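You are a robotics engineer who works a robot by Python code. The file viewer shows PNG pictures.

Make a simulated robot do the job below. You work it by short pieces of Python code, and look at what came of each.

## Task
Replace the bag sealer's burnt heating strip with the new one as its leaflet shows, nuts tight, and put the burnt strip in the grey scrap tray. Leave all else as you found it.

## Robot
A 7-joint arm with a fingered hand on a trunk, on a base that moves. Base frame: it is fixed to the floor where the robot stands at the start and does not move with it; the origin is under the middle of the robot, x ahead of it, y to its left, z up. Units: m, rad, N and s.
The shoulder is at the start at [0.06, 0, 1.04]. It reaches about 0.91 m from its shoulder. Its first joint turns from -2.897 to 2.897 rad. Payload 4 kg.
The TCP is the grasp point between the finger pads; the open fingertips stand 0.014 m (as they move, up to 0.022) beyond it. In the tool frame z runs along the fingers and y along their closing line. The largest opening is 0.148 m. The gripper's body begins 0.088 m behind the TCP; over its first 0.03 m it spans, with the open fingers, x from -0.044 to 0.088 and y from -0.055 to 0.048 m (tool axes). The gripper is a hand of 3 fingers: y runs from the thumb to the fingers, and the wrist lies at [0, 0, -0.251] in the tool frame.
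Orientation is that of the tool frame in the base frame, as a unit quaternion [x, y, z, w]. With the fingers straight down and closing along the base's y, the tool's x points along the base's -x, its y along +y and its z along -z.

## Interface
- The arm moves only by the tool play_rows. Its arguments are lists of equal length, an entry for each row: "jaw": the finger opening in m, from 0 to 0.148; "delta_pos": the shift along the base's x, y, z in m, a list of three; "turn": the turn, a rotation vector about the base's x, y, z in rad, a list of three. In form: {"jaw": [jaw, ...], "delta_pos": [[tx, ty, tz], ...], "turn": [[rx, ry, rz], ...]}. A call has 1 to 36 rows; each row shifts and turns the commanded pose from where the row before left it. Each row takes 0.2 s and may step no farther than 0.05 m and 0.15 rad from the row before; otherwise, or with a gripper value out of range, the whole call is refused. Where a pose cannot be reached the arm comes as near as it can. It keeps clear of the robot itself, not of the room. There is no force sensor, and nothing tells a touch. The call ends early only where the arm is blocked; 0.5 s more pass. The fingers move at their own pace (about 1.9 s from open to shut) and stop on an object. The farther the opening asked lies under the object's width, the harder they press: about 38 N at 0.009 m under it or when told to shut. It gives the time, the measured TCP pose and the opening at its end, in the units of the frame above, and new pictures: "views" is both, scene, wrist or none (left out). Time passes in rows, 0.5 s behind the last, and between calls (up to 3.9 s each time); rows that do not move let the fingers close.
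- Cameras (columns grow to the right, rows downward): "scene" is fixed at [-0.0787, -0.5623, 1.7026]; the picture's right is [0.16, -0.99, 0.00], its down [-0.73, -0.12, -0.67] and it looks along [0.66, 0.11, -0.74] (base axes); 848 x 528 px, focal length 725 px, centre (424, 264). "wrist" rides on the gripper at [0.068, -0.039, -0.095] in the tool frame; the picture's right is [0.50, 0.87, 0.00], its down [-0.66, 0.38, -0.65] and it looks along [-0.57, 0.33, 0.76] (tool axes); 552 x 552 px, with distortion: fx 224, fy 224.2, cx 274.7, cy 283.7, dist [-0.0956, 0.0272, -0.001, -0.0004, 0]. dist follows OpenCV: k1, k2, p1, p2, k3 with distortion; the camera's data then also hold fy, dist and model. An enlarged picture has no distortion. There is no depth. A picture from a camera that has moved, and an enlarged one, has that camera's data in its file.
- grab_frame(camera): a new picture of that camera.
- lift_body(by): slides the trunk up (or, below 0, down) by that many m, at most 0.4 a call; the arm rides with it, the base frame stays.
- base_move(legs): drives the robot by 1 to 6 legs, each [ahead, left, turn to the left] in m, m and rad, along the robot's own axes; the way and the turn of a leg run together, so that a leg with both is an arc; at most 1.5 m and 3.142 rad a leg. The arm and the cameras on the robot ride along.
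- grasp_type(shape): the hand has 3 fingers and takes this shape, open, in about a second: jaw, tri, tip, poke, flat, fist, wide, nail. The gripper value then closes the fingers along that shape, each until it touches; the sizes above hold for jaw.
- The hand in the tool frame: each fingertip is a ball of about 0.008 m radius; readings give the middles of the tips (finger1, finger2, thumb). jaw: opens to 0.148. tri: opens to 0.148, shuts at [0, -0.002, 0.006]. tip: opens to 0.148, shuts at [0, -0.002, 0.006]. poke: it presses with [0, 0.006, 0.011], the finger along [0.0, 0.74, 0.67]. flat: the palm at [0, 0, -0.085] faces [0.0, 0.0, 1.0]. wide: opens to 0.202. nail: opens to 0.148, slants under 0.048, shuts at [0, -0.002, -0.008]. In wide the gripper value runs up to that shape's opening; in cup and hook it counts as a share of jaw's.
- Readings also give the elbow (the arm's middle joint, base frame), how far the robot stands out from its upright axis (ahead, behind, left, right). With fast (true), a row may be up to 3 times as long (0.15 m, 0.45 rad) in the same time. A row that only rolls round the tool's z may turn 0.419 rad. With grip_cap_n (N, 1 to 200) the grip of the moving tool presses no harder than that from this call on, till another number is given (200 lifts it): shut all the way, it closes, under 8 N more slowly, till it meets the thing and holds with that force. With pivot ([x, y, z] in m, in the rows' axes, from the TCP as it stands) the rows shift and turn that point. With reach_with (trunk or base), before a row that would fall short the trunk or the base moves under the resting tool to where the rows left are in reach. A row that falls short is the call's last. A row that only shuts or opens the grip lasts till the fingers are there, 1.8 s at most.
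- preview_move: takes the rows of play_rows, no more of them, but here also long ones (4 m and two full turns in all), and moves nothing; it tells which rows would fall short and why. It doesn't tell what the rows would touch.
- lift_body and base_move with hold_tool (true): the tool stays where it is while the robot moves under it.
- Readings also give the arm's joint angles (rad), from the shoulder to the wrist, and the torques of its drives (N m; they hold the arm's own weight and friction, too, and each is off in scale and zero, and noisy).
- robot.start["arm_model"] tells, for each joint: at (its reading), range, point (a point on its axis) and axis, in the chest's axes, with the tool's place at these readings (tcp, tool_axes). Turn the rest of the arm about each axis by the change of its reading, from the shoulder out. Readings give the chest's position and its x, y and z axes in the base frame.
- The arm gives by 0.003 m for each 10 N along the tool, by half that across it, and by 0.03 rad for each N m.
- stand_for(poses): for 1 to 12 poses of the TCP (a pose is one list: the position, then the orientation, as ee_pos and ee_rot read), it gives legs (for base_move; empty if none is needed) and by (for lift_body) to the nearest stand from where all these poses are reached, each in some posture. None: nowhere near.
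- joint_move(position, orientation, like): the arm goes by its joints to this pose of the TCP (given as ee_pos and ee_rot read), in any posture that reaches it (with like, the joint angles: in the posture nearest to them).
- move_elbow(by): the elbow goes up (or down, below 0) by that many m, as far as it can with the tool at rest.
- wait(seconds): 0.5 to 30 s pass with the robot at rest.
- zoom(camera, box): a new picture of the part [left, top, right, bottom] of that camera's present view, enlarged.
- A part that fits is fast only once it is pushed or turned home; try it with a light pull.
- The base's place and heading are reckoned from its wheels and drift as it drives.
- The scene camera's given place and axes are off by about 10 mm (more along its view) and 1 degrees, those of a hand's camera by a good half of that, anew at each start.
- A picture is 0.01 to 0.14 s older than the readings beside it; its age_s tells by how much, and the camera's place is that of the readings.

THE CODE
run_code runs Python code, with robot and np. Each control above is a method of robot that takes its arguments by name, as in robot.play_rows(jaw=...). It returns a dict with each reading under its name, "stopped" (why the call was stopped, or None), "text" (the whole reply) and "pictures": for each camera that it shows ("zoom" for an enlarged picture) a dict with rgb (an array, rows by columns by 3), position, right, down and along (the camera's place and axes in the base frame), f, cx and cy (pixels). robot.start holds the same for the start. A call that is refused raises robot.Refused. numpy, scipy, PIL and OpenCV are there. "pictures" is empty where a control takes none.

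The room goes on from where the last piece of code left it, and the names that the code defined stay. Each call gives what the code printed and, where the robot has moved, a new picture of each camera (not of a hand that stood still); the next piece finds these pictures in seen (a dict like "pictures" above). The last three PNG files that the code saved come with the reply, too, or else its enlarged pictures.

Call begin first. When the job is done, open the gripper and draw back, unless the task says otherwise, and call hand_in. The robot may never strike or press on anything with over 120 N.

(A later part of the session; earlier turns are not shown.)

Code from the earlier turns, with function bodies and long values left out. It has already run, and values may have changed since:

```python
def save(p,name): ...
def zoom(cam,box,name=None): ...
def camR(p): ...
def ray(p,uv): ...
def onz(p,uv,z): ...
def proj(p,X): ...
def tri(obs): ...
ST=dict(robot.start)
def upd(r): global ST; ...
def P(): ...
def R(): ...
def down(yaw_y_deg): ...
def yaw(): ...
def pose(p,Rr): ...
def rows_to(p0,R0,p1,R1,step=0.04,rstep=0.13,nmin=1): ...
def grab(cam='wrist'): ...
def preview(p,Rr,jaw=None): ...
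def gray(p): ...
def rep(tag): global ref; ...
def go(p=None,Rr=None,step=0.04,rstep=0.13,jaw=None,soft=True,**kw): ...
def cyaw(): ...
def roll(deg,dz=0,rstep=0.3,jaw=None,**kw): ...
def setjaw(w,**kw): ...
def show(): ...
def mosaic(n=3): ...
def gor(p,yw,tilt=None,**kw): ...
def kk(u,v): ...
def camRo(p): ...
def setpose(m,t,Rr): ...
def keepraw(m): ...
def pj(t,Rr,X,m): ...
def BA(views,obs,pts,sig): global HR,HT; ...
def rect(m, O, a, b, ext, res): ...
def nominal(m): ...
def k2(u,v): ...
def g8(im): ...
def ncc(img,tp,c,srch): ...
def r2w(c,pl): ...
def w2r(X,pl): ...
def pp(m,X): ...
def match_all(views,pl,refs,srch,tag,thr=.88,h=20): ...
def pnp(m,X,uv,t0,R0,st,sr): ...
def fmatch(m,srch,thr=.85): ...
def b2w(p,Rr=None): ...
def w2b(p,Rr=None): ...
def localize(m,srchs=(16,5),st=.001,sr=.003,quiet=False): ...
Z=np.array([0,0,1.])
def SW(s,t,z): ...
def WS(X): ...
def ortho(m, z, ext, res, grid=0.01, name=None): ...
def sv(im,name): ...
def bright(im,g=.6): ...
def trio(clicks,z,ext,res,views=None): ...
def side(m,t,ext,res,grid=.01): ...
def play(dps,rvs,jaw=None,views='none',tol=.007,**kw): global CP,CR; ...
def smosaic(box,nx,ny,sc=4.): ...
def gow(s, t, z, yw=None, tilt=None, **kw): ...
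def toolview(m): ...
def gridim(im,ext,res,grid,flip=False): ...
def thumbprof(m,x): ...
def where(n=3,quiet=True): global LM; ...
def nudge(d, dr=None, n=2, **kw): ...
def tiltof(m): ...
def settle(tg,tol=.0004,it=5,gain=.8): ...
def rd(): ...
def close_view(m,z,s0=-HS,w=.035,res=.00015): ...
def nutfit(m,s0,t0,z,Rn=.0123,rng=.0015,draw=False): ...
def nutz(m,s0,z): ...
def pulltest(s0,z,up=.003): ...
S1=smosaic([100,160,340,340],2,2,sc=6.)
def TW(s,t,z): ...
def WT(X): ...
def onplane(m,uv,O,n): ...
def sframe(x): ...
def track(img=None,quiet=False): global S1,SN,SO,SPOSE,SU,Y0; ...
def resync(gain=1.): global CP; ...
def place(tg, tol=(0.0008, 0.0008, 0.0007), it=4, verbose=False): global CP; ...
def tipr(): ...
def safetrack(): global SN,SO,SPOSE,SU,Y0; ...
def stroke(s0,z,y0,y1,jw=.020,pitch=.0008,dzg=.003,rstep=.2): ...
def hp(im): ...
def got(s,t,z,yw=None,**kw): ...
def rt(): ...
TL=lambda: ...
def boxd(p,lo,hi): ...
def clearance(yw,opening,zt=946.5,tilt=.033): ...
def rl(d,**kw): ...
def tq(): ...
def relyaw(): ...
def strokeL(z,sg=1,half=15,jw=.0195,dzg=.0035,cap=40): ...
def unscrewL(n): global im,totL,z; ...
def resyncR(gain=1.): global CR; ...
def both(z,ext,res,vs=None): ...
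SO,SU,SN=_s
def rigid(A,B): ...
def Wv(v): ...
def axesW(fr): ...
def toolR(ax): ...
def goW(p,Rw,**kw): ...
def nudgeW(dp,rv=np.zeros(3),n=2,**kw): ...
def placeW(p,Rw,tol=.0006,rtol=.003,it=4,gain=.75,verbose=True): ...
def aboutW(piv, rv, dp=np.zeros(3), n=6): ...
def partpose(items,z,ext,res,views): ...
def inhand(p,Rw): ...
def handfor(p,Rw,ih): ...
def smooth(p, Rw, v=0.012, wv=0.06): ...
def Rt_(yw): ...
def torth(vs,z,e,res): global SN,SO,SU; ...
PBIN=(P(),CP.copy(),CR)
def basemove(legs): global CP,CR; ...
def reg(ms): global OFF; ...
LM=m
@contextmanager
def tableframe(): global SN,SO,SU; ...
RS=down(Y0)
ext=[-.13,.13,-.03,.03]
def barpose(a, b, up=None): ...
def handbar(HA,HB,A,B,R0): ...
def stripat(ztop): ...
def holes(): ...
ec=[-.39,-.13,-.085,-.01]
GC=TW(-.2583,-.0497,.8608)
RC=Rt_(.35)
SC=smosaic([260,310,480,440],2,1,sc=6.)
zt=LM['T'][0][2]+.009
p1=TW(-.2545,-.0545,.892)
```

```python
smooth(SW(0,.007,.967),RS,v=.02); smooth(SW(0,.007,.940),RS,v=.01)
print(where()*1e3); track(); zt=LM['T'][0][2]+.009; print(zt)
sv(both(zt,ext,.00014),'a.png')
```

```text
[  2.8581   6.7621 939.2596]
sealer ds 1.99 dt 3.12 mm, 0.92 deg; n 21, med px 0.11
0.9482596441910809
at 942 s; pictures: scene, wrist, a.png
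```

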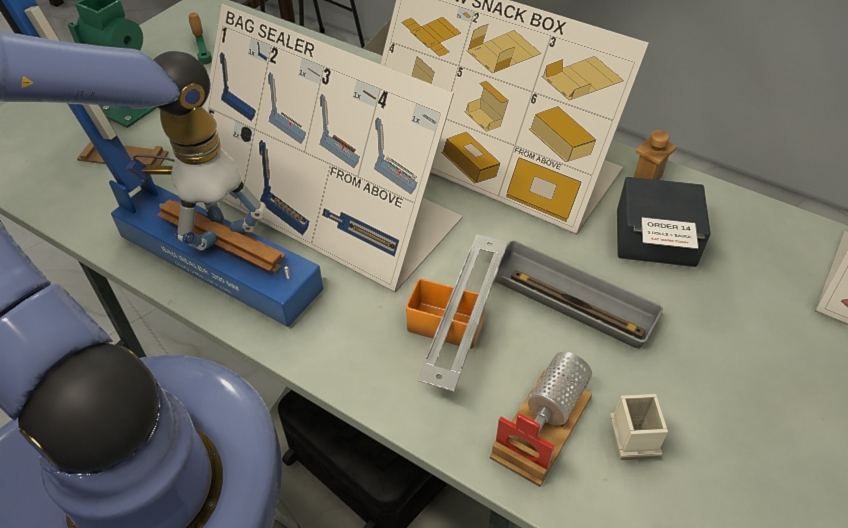

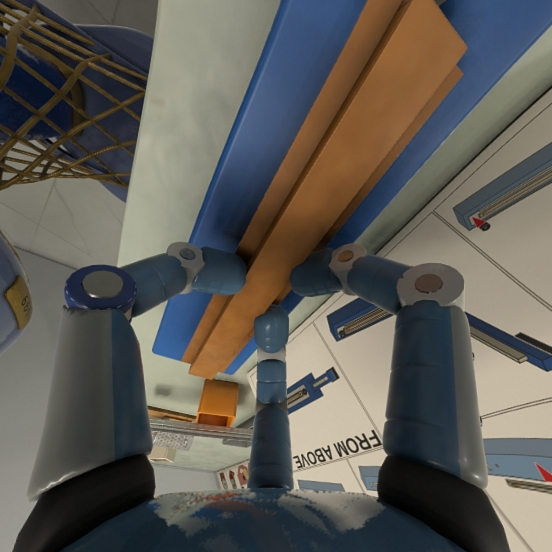

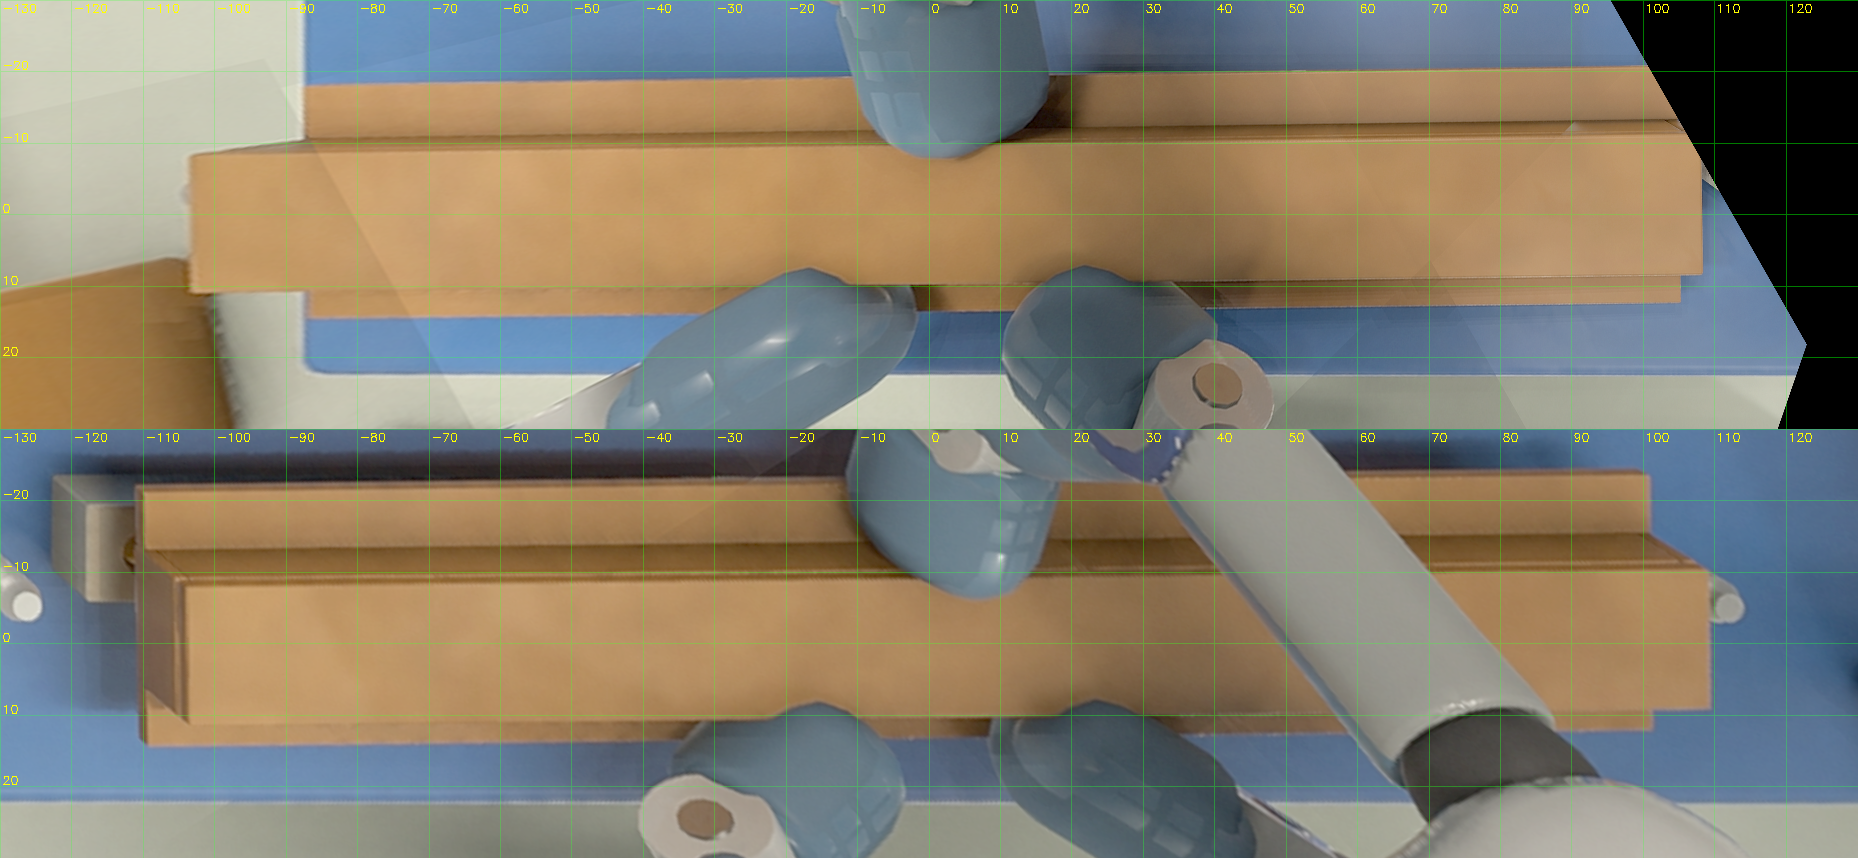

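```python
V=[LM,S1]
a1=trio({0:(191,155),1:(187,156)},zt,ext,.00014,V);a2=trio({0:(191,292),1:(190,292)},zt,ext,.00014,V);b2=trio({0:(1702,274),1:(1711,279)},zt,ext,.00014,V)
print(a1,a2,b2)
T=LM['T']; A_=(a1[0]+a2[0])/2; B_=b2[0]+(a1[0]-a2[0])/2*[1,1,1]; print(A_,B_,np.linalg.norm(A_-B_))
HA=T[1].inv().apply(SW(*(A_*1e-3))-T[0]); HB=T[1].inv().apply(SW(*(B_*1e-3))-T[0]); print(HA*1e3,HB*1e3,tiltof(LM))
sv(np.hstack([bright(ortho(v,zt,e_,.00005,grid=.005)) for v in (LM,S1) for e_ in ([-.118,-.096,-.025,.02],[.096,.118,-.025,.02])]),'a.png')
```

```text
(array([-103.7191,   -8.1621,  948.0897]), 0.1) (array([-103.3662,   10.9076,  948.2111]), 0.0) (array([107.3104,   7.481 , 950.4748]), 0.2)
[-103.5426    1.3727  948.1504] [107.1339  -2.0539 950.4142] 210.71656350185418
[-106.3818   -5.4348   -9.0674] [104.2997  -8.765  -10.9881] (array([0.0016, 0.0005]), np.float64(0.02591481056477818))
at 942 s; pictures: a.png
```

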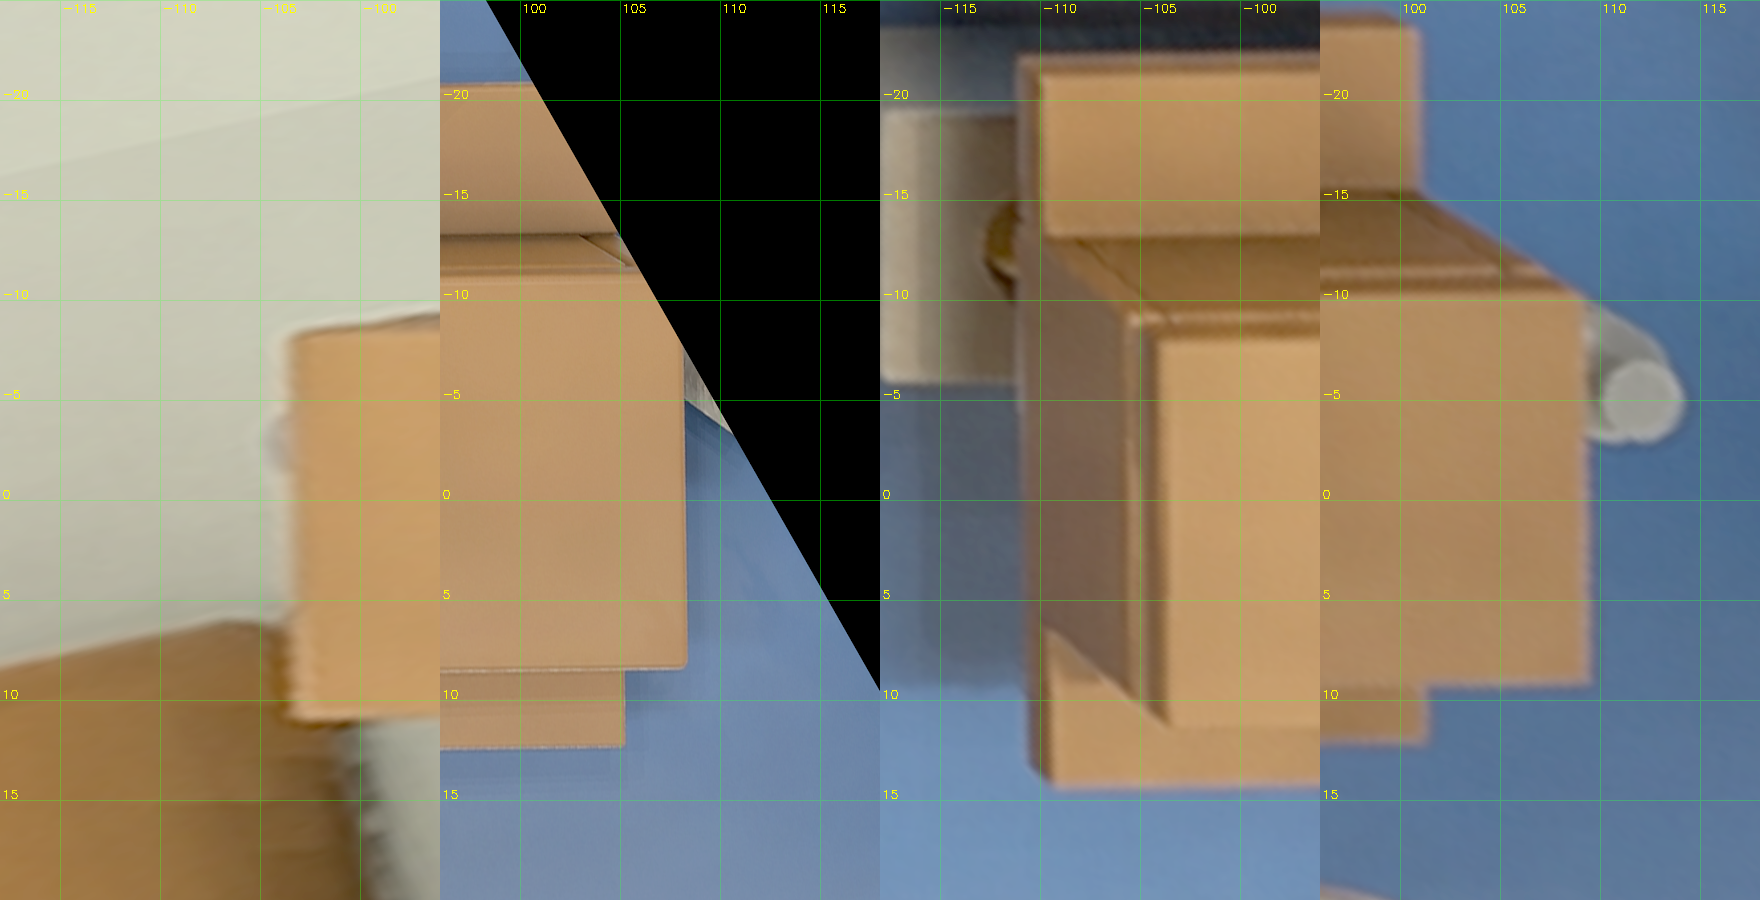

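```python
B_=np.array([107.7,-1.6,949.4]); A_=np.array([-103.6,1.35,948.15])
HA=T[1].inv().apply(SW(*(A_*1e-3))-T[0]); HB=T[1].inv().apply(SW(*(B_*1e-3))-T[0])
PA=np.array([-.1059,-.00015]);PB=np.array([.1054,.00035])
p,Rw=stripat(.9400)
e=p-LM['T'][0]; er=(Rw*LM['T'][1].inv()).as_rotvec(); print(e*1e3,er*1e3)
nudgeW(e*[1,1,.4],er*.9,n=4); nudgeW(e*[0,0,.5],n=3)
where(); print(holes().round(2))
track(); zt=holes()[:,2].mean()*1e-3; sv(both(zt,ext,.00014),'a.png')
```

```text
[-0.7715 -2.3567 -8.7827] [ -5.2306   2.8118 -16.3243]
[[-108.02    1.06  942.1 ]
 [ 103.31    1.22  941.89]]
sealer ds 1.99 dt 3.11 mm, 0.92 deg; n 21, med px 0.11
at 944 s; pictures: scene, wrist, a.png
```

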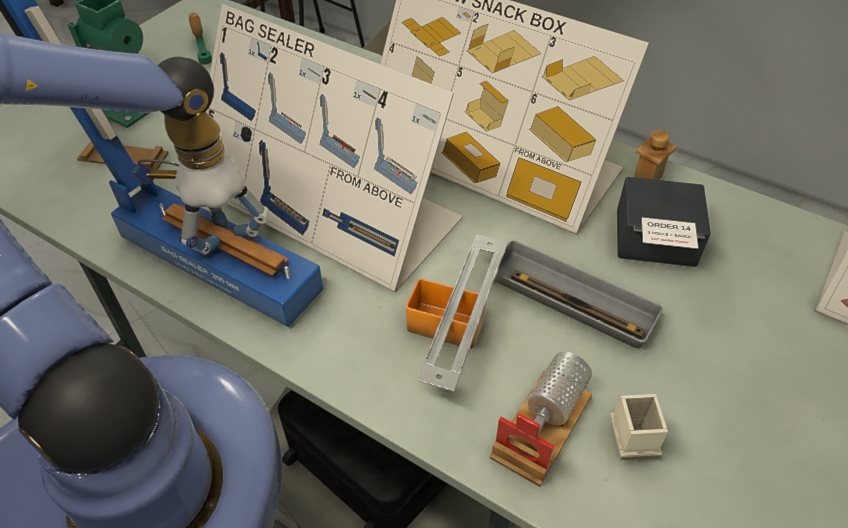

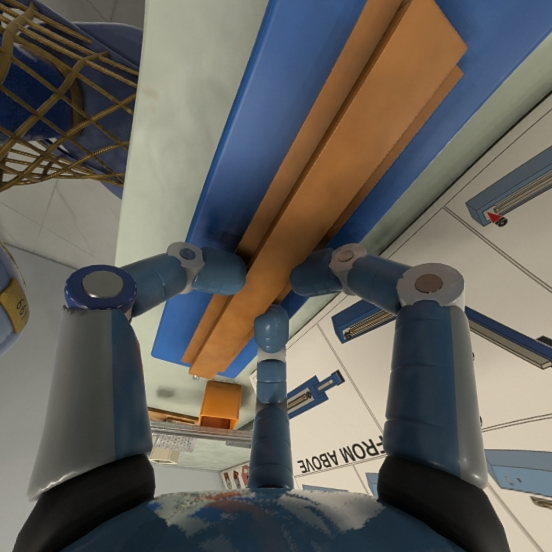

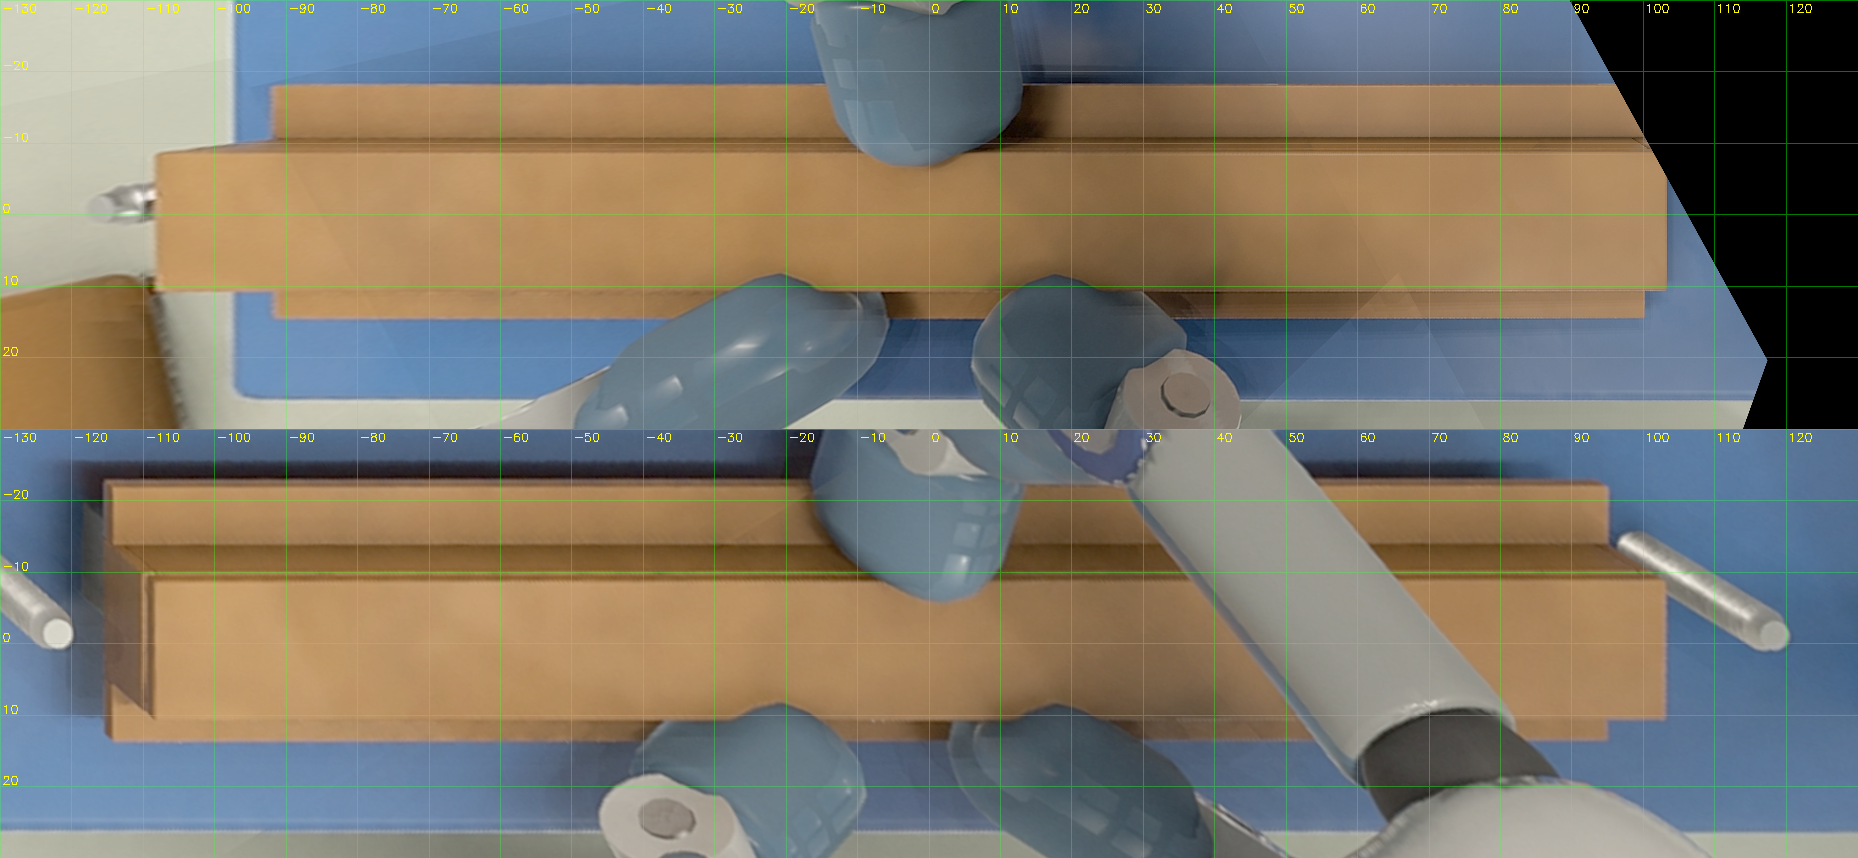

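```python
def servo(tg,zs,gain=.7,stop=None):
    for zz in zs:
        h=holes(); e=np.array(tg)-h[:,:2].mean(0); dz=zz-h[:,2].mean()
        if stop and np.abs(e).max()>stop: print('off',e); return False
        nudgeW(1e-3*(gain*(e[0]*SU+e[1]*SN)+Z*dz*.9),n=2); where(); print(holes().round(2).tolist())
    return True
servo((-.2,.1),[940.5,939.3,938.5])
```

```text
[[-106.02, 0.18, 940.22], [105.3, 0.33, 939.96]]
[[-105.14, -0.4, 939.84], [106.18, -0.23, 939.69]]
[[-105.67, 0.18, 939.42], [105.66, 0.31, 939.28]]
at 946 s; pictures: scene, wrist, 3712_zoom.png, 3713_zoom.png, 3714_zoom.png
```

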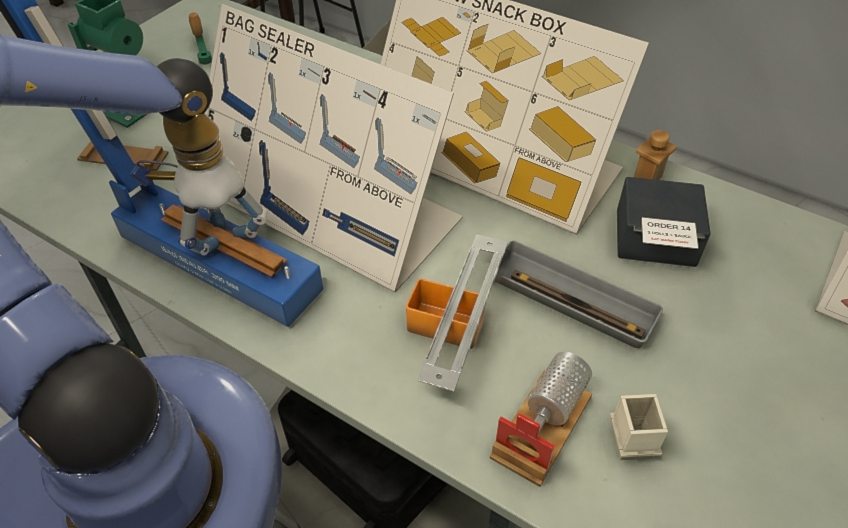

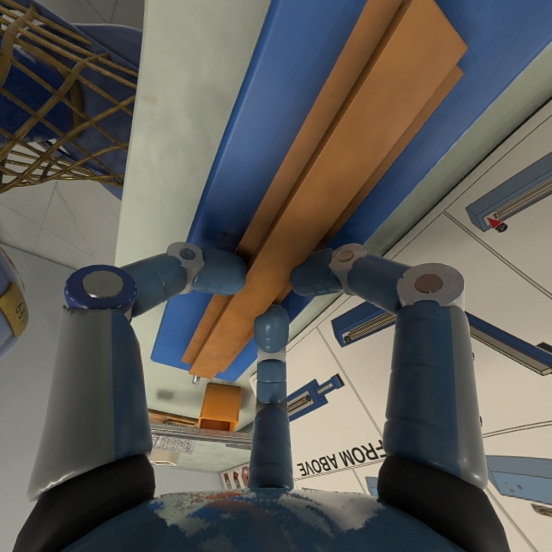

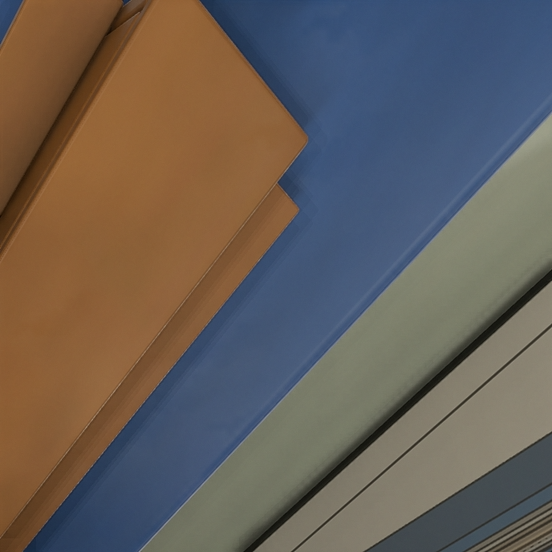

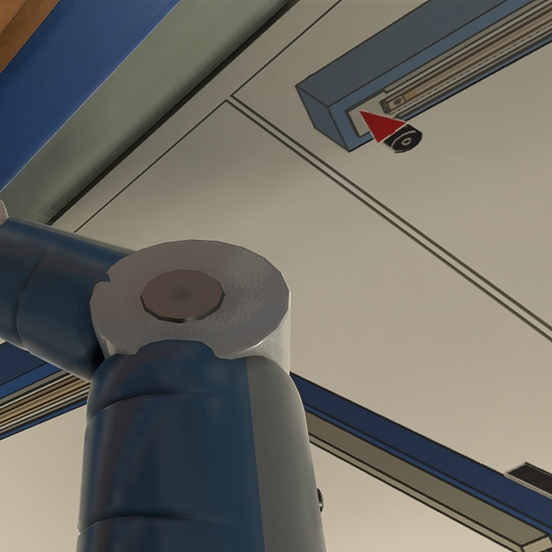

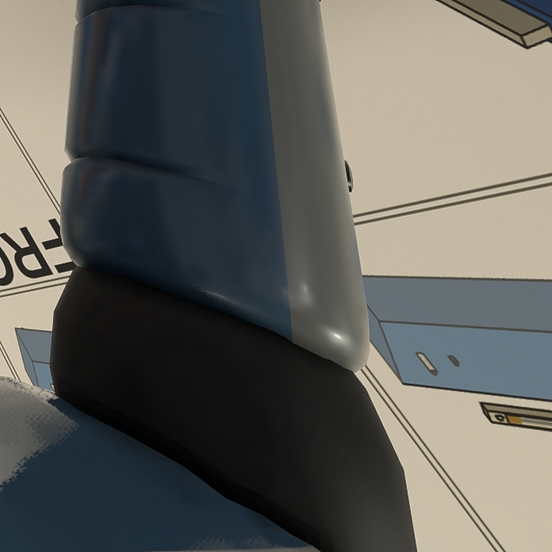

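```python
servo((-.2,.1),[937.3,935.3,933.0],gain=.4,stop=.9)
track(); zt=holes()[:,2].mean()*1e-3; sv(both(zt,ext,.00014),'a.png'); print(ST['grip_width'],ST['fingertips'],tq())
```

```text
[[-106.55, -0.1, 936.08], [104.77, 0.11, 935.97]]
[[-105.61, 0.75, 935.82], [105.71, 0.82, 935.67]]
[[-105.68, 0.86, 933.92], [105.65, 1.06, 933.77]]
sealer ds 1.99 dt 3.12 mm, 0.92 deg; n 21, med px 0.11
0.0271 [[0.0169, 0.0085, -0.0097], [-0.0163, 0.0099, -0.009], [-0.0002, -0.0234, -0.0094]] [-0.04, -0.06, -0.03]
at 948 s; pictures: scene, wrist, a.png
```

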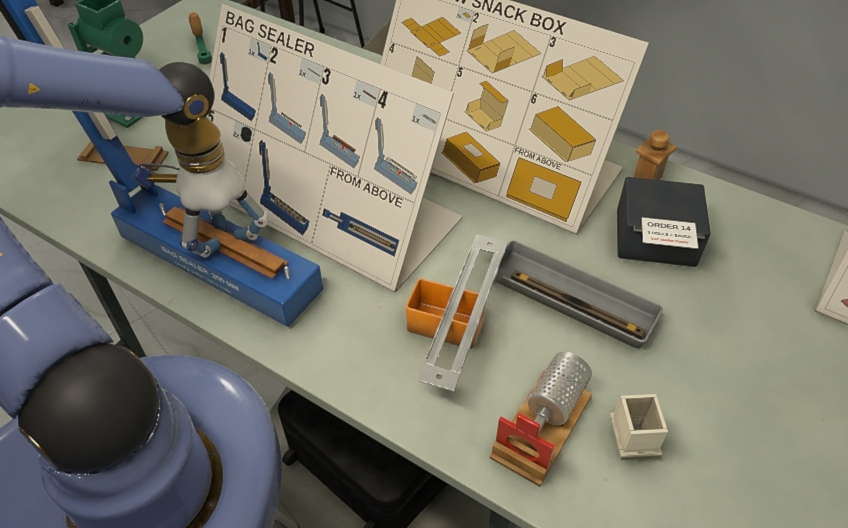

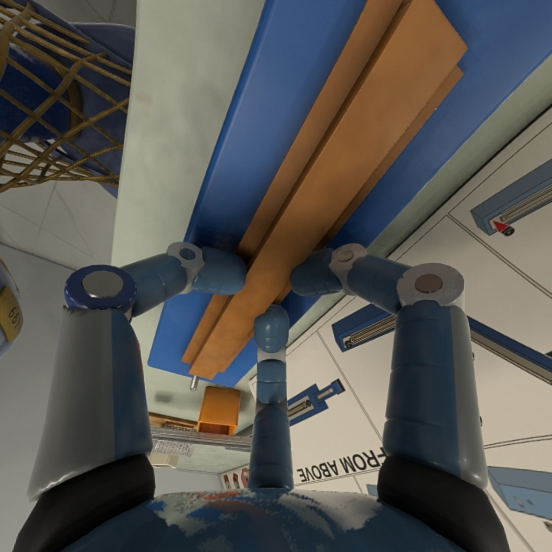

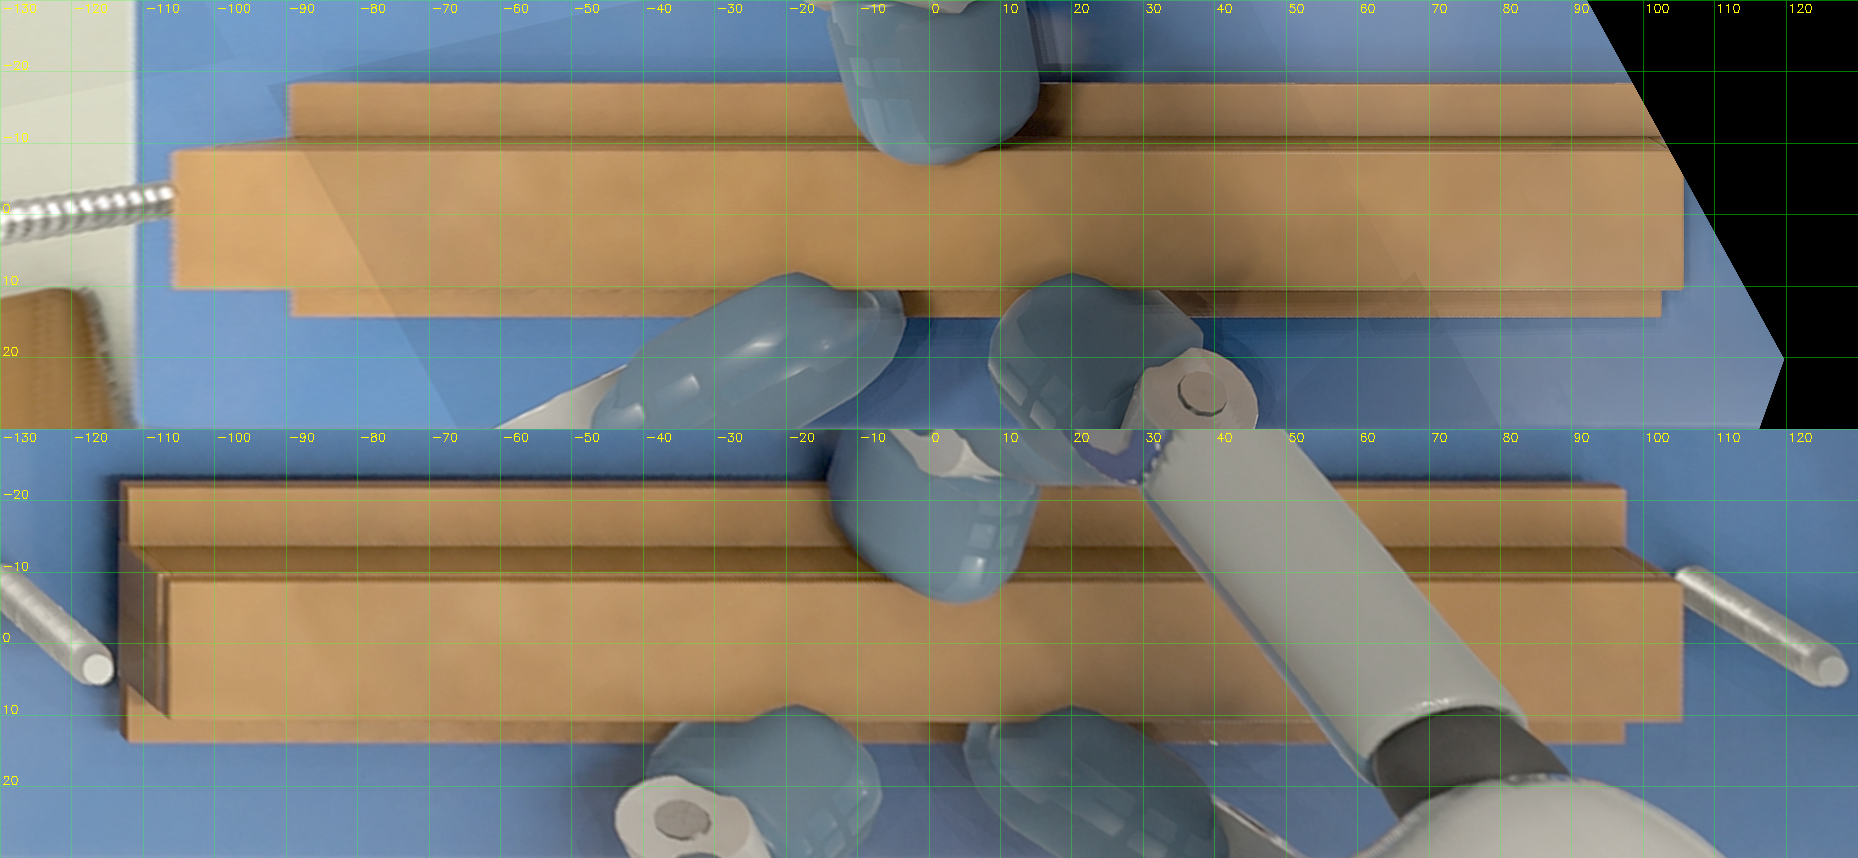

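```python
servo((-.2,.1),[931.8,930.5],gain=.6,stop=1.2)
track(); zt=holes()[:,2].mean()*1e-3; sv(both(zt,ext,.00014),'a.png'); print(ST['grip_width'],ST['fingertips'],tq(),LM['T'][0][2])
```

```text
[[-105.93, -0.07, 931.04], [105.4, 0.13, 930.85]]
[[-105.94, -0.12, 931.06], [105.39, 0.03, 930.91]]
sealer ds 2.00 dt 3.11 mm, 0.93 deg; n 22, med px 0.14
0.0271 [[0.0169, 0.0085, -0.0097], [-0.0163, 0.0099, -0.009], [-0.0002, -0.0234, -0.0094]] [-0.05, 0.01, -0.03] 0.9214628728843587
at 949 s; pictures: scene, wrist, a.png
```

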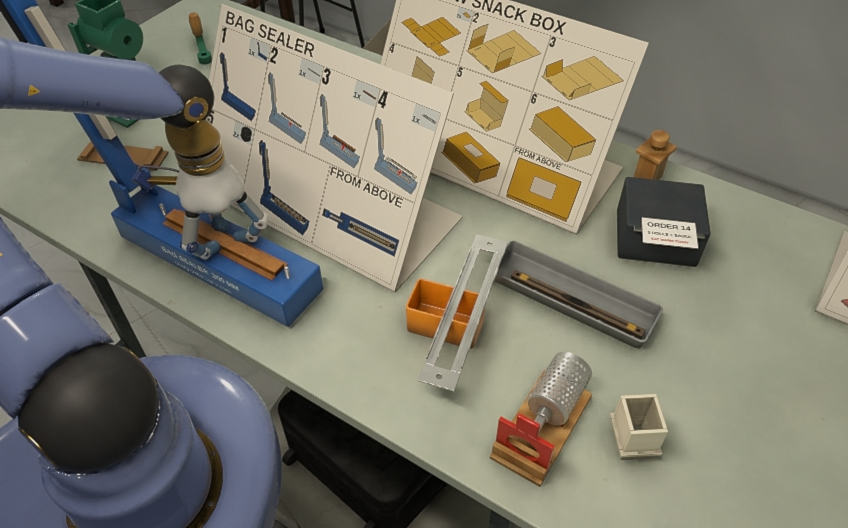

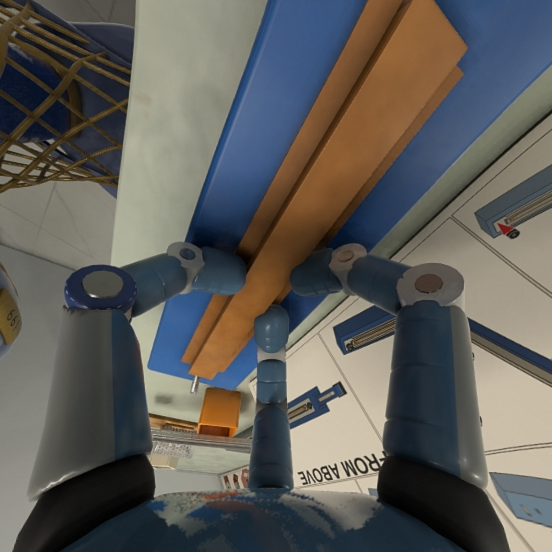

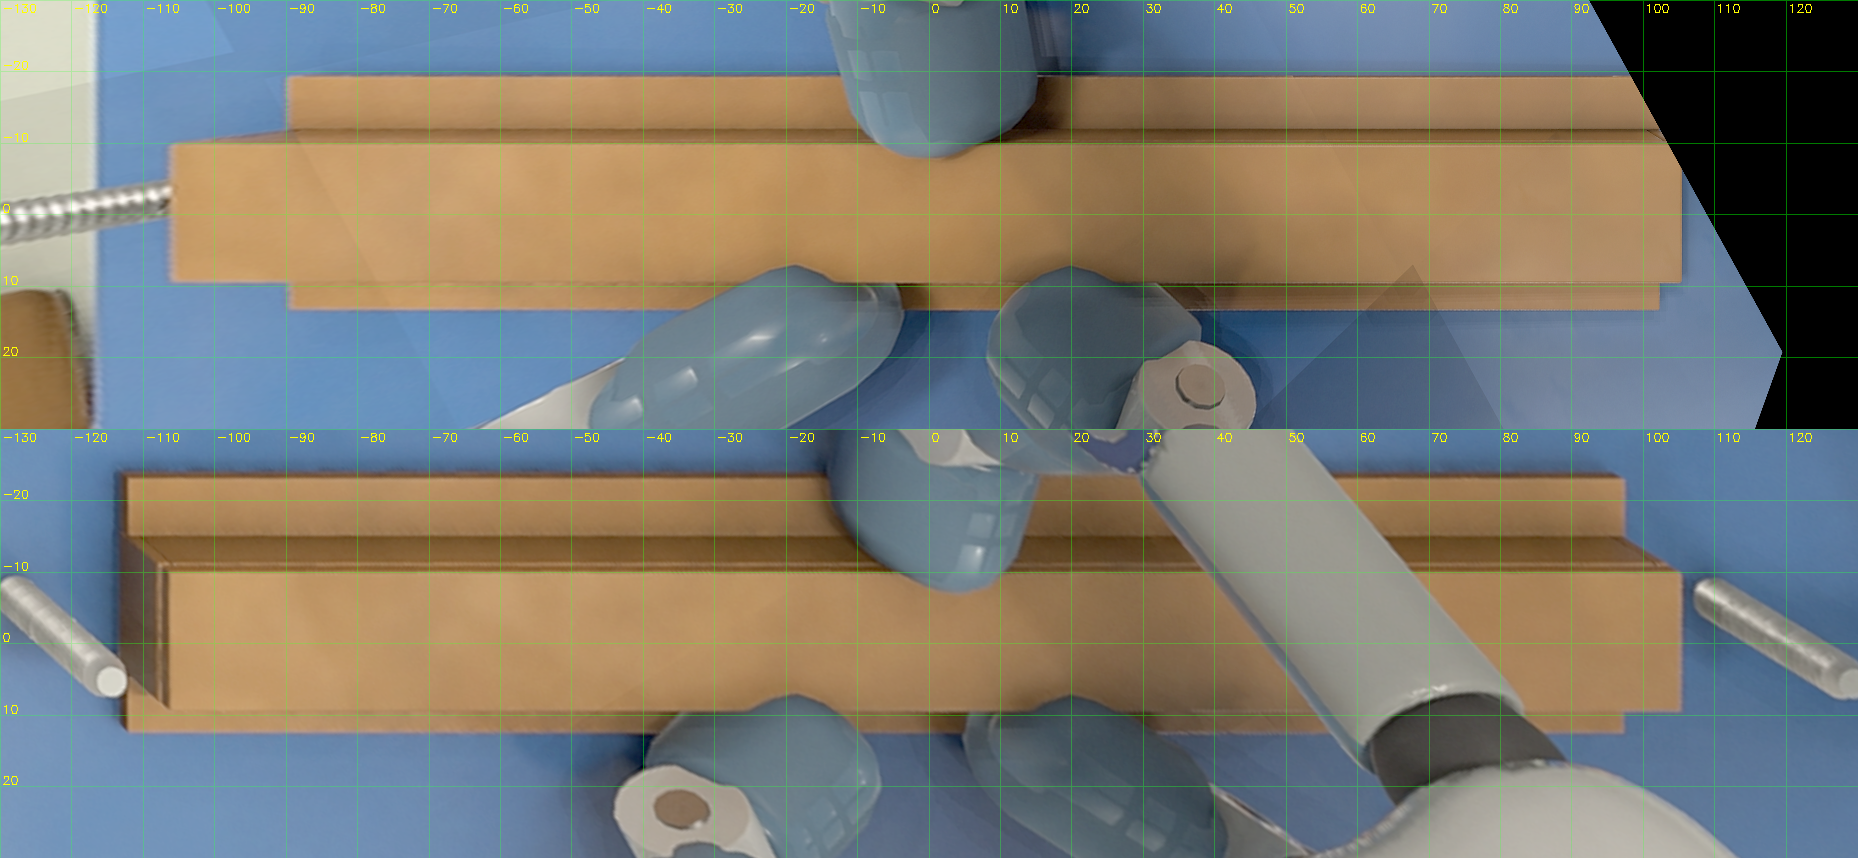

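```python
setjaw(.036,grip_cap_n=4); play([[0,0,0]]*2,[[0,0,0]]*2)
nudgeW(np.array([0,0,.035]),n=8); print(where()*1e3); track()
sv(both(.930,ext,.00014),'a.png')
```

```text
[  0.7742   6.1684 956.7315]
sealer ds 1.99 dt 3.11 mm, 0.92 deg; n 22, med px 0.13
at 953 s; pictures: scene, wrist, a.png
```

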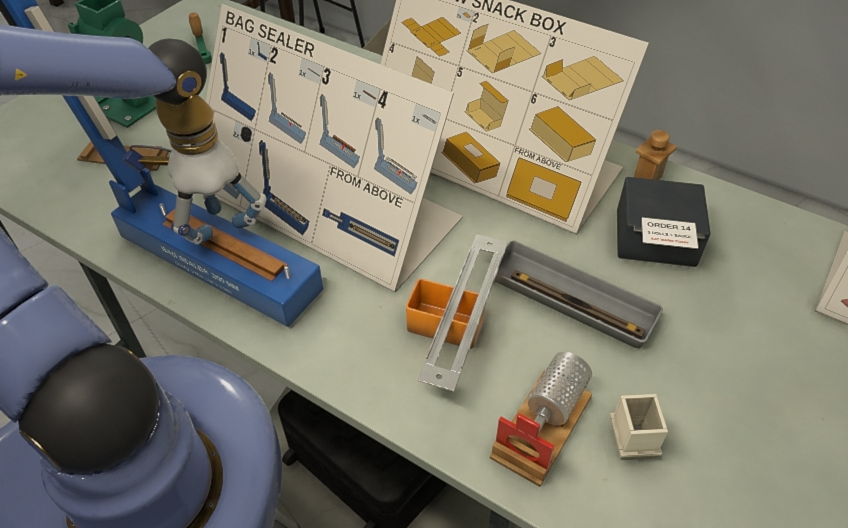

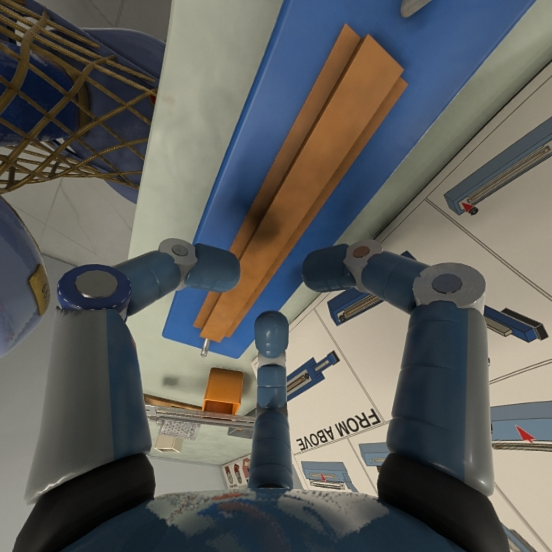

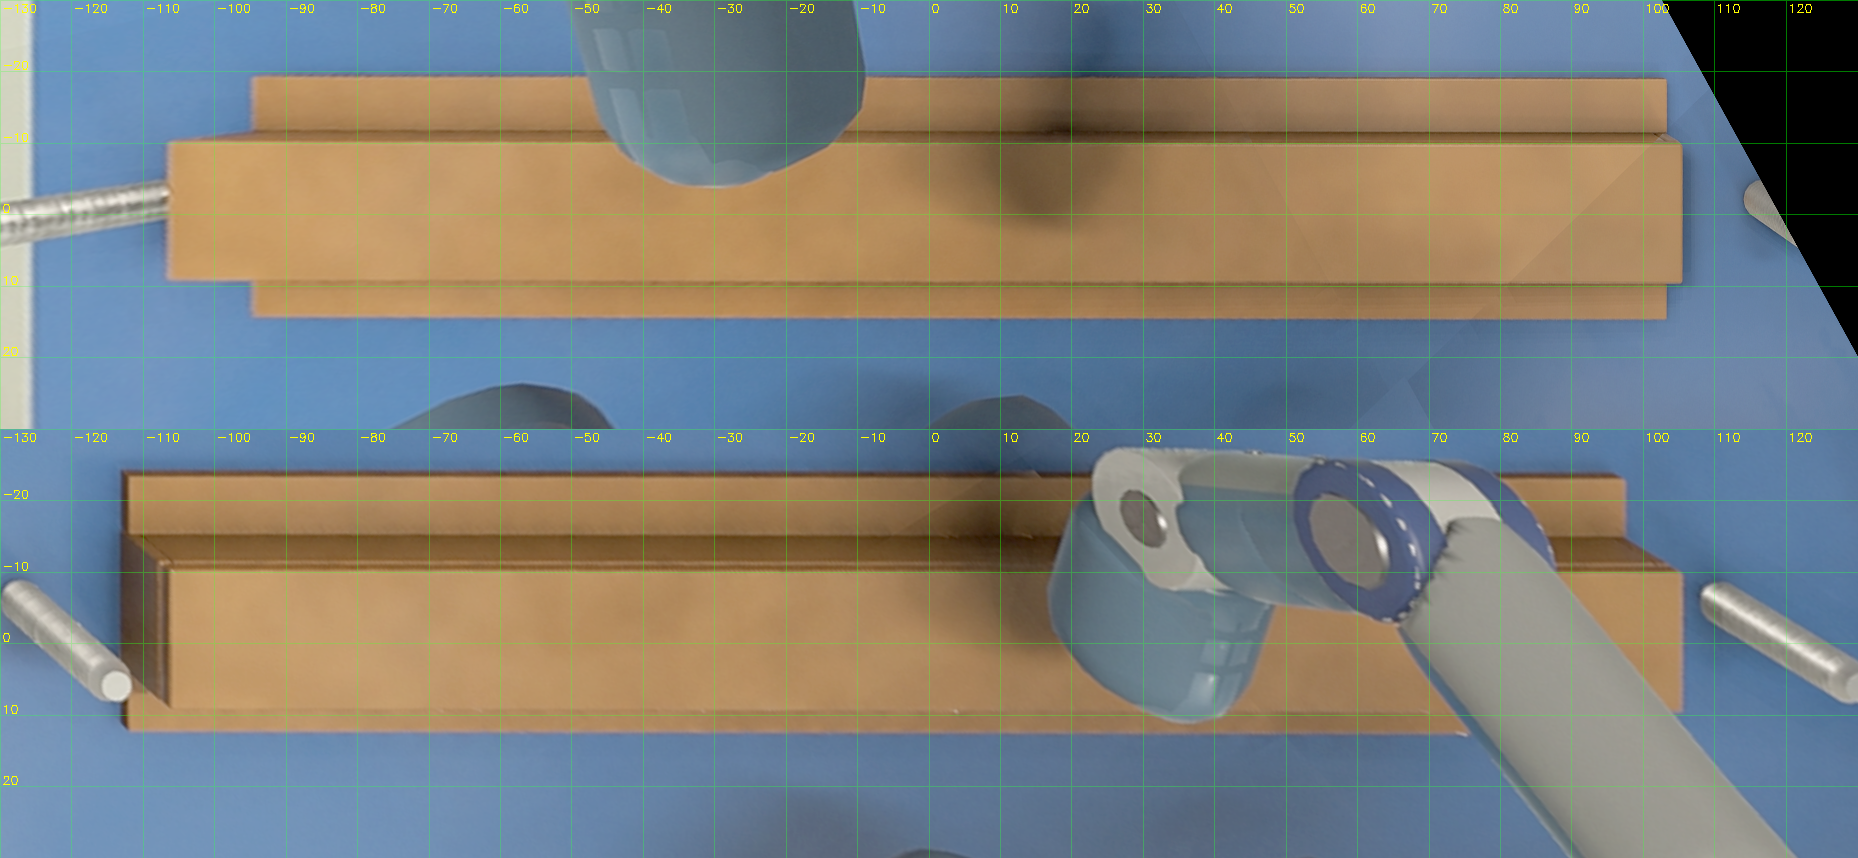

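```python
smooth(SW(-.03,-.01,1.0),RS,v=.02); smooth(TW(-.26,-.02,1.05),Rt_(0),v=.025)
upd(robot.grasp_type(shape='jaw')); setjaw(.077,grip_cap_n=7)
print(ST['fingertips'],ST['grip_width'])
print(PBIN)
RF=Rt_(-76.2); yv=RF.apply([0,1,0]); FC=TW(-.354,.099,.916)
print(preview(*w2b(FC+.0105*yv+.07*Z,RF)))
smooth(FC+.0105*yv+.12*Z,RF,v=.025,wv=.12); smooth(FC+.0105*yv+.06*Z,RF,v=.015)
where(quiet=False); print(WT(LM['T'][0])*1e3,rt())
SC=smosaic([390,220,530,410],1,2,sc=6.)
ef=[-.42,-.28,-.06,.25]
ims=torth([LM,SC],.916,ef,.00022); sv(bright(np.hstack(ims),.8),'a.png')
```

```text
[[0.0402, 0.0229, 0.0061], [-0.0401, 0.023, 0.0062], [0.0007, -0.0466, 0.0067]] 0.0772
(array([ 0.532 , -0.5456,  0.9198]), array([ 0.5323, -0.5445,  0.9172]), Rotation.from_matrix(array([[ 0.9833, -0.1806,  0.0209],
                            [-0.1808, -0.9835,  0.0071],
                            [ 0.0193, -0.0108, -0.9998]])))
every row is in reach
fingertips at the last pose, as now bent (base frame): [[0.562, -0.581, 0.98], [0.484, -0.565, 0.98], [0.537, -0.504, 0.98]]
loc n 0 med -1.00 sd mm [1000. 1000. 1000.] TCP [ 0.5314 -0.5448  0.9763] -cmd mm [0.3352 0.0234 0.2566] rot [-0.0056  0.0045  0.0015]
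[-364.037   101.8002  976.2566] [-364.0384  101.4139  975.6155]
at 967 s; pictures: scene, wrist, a.png
```

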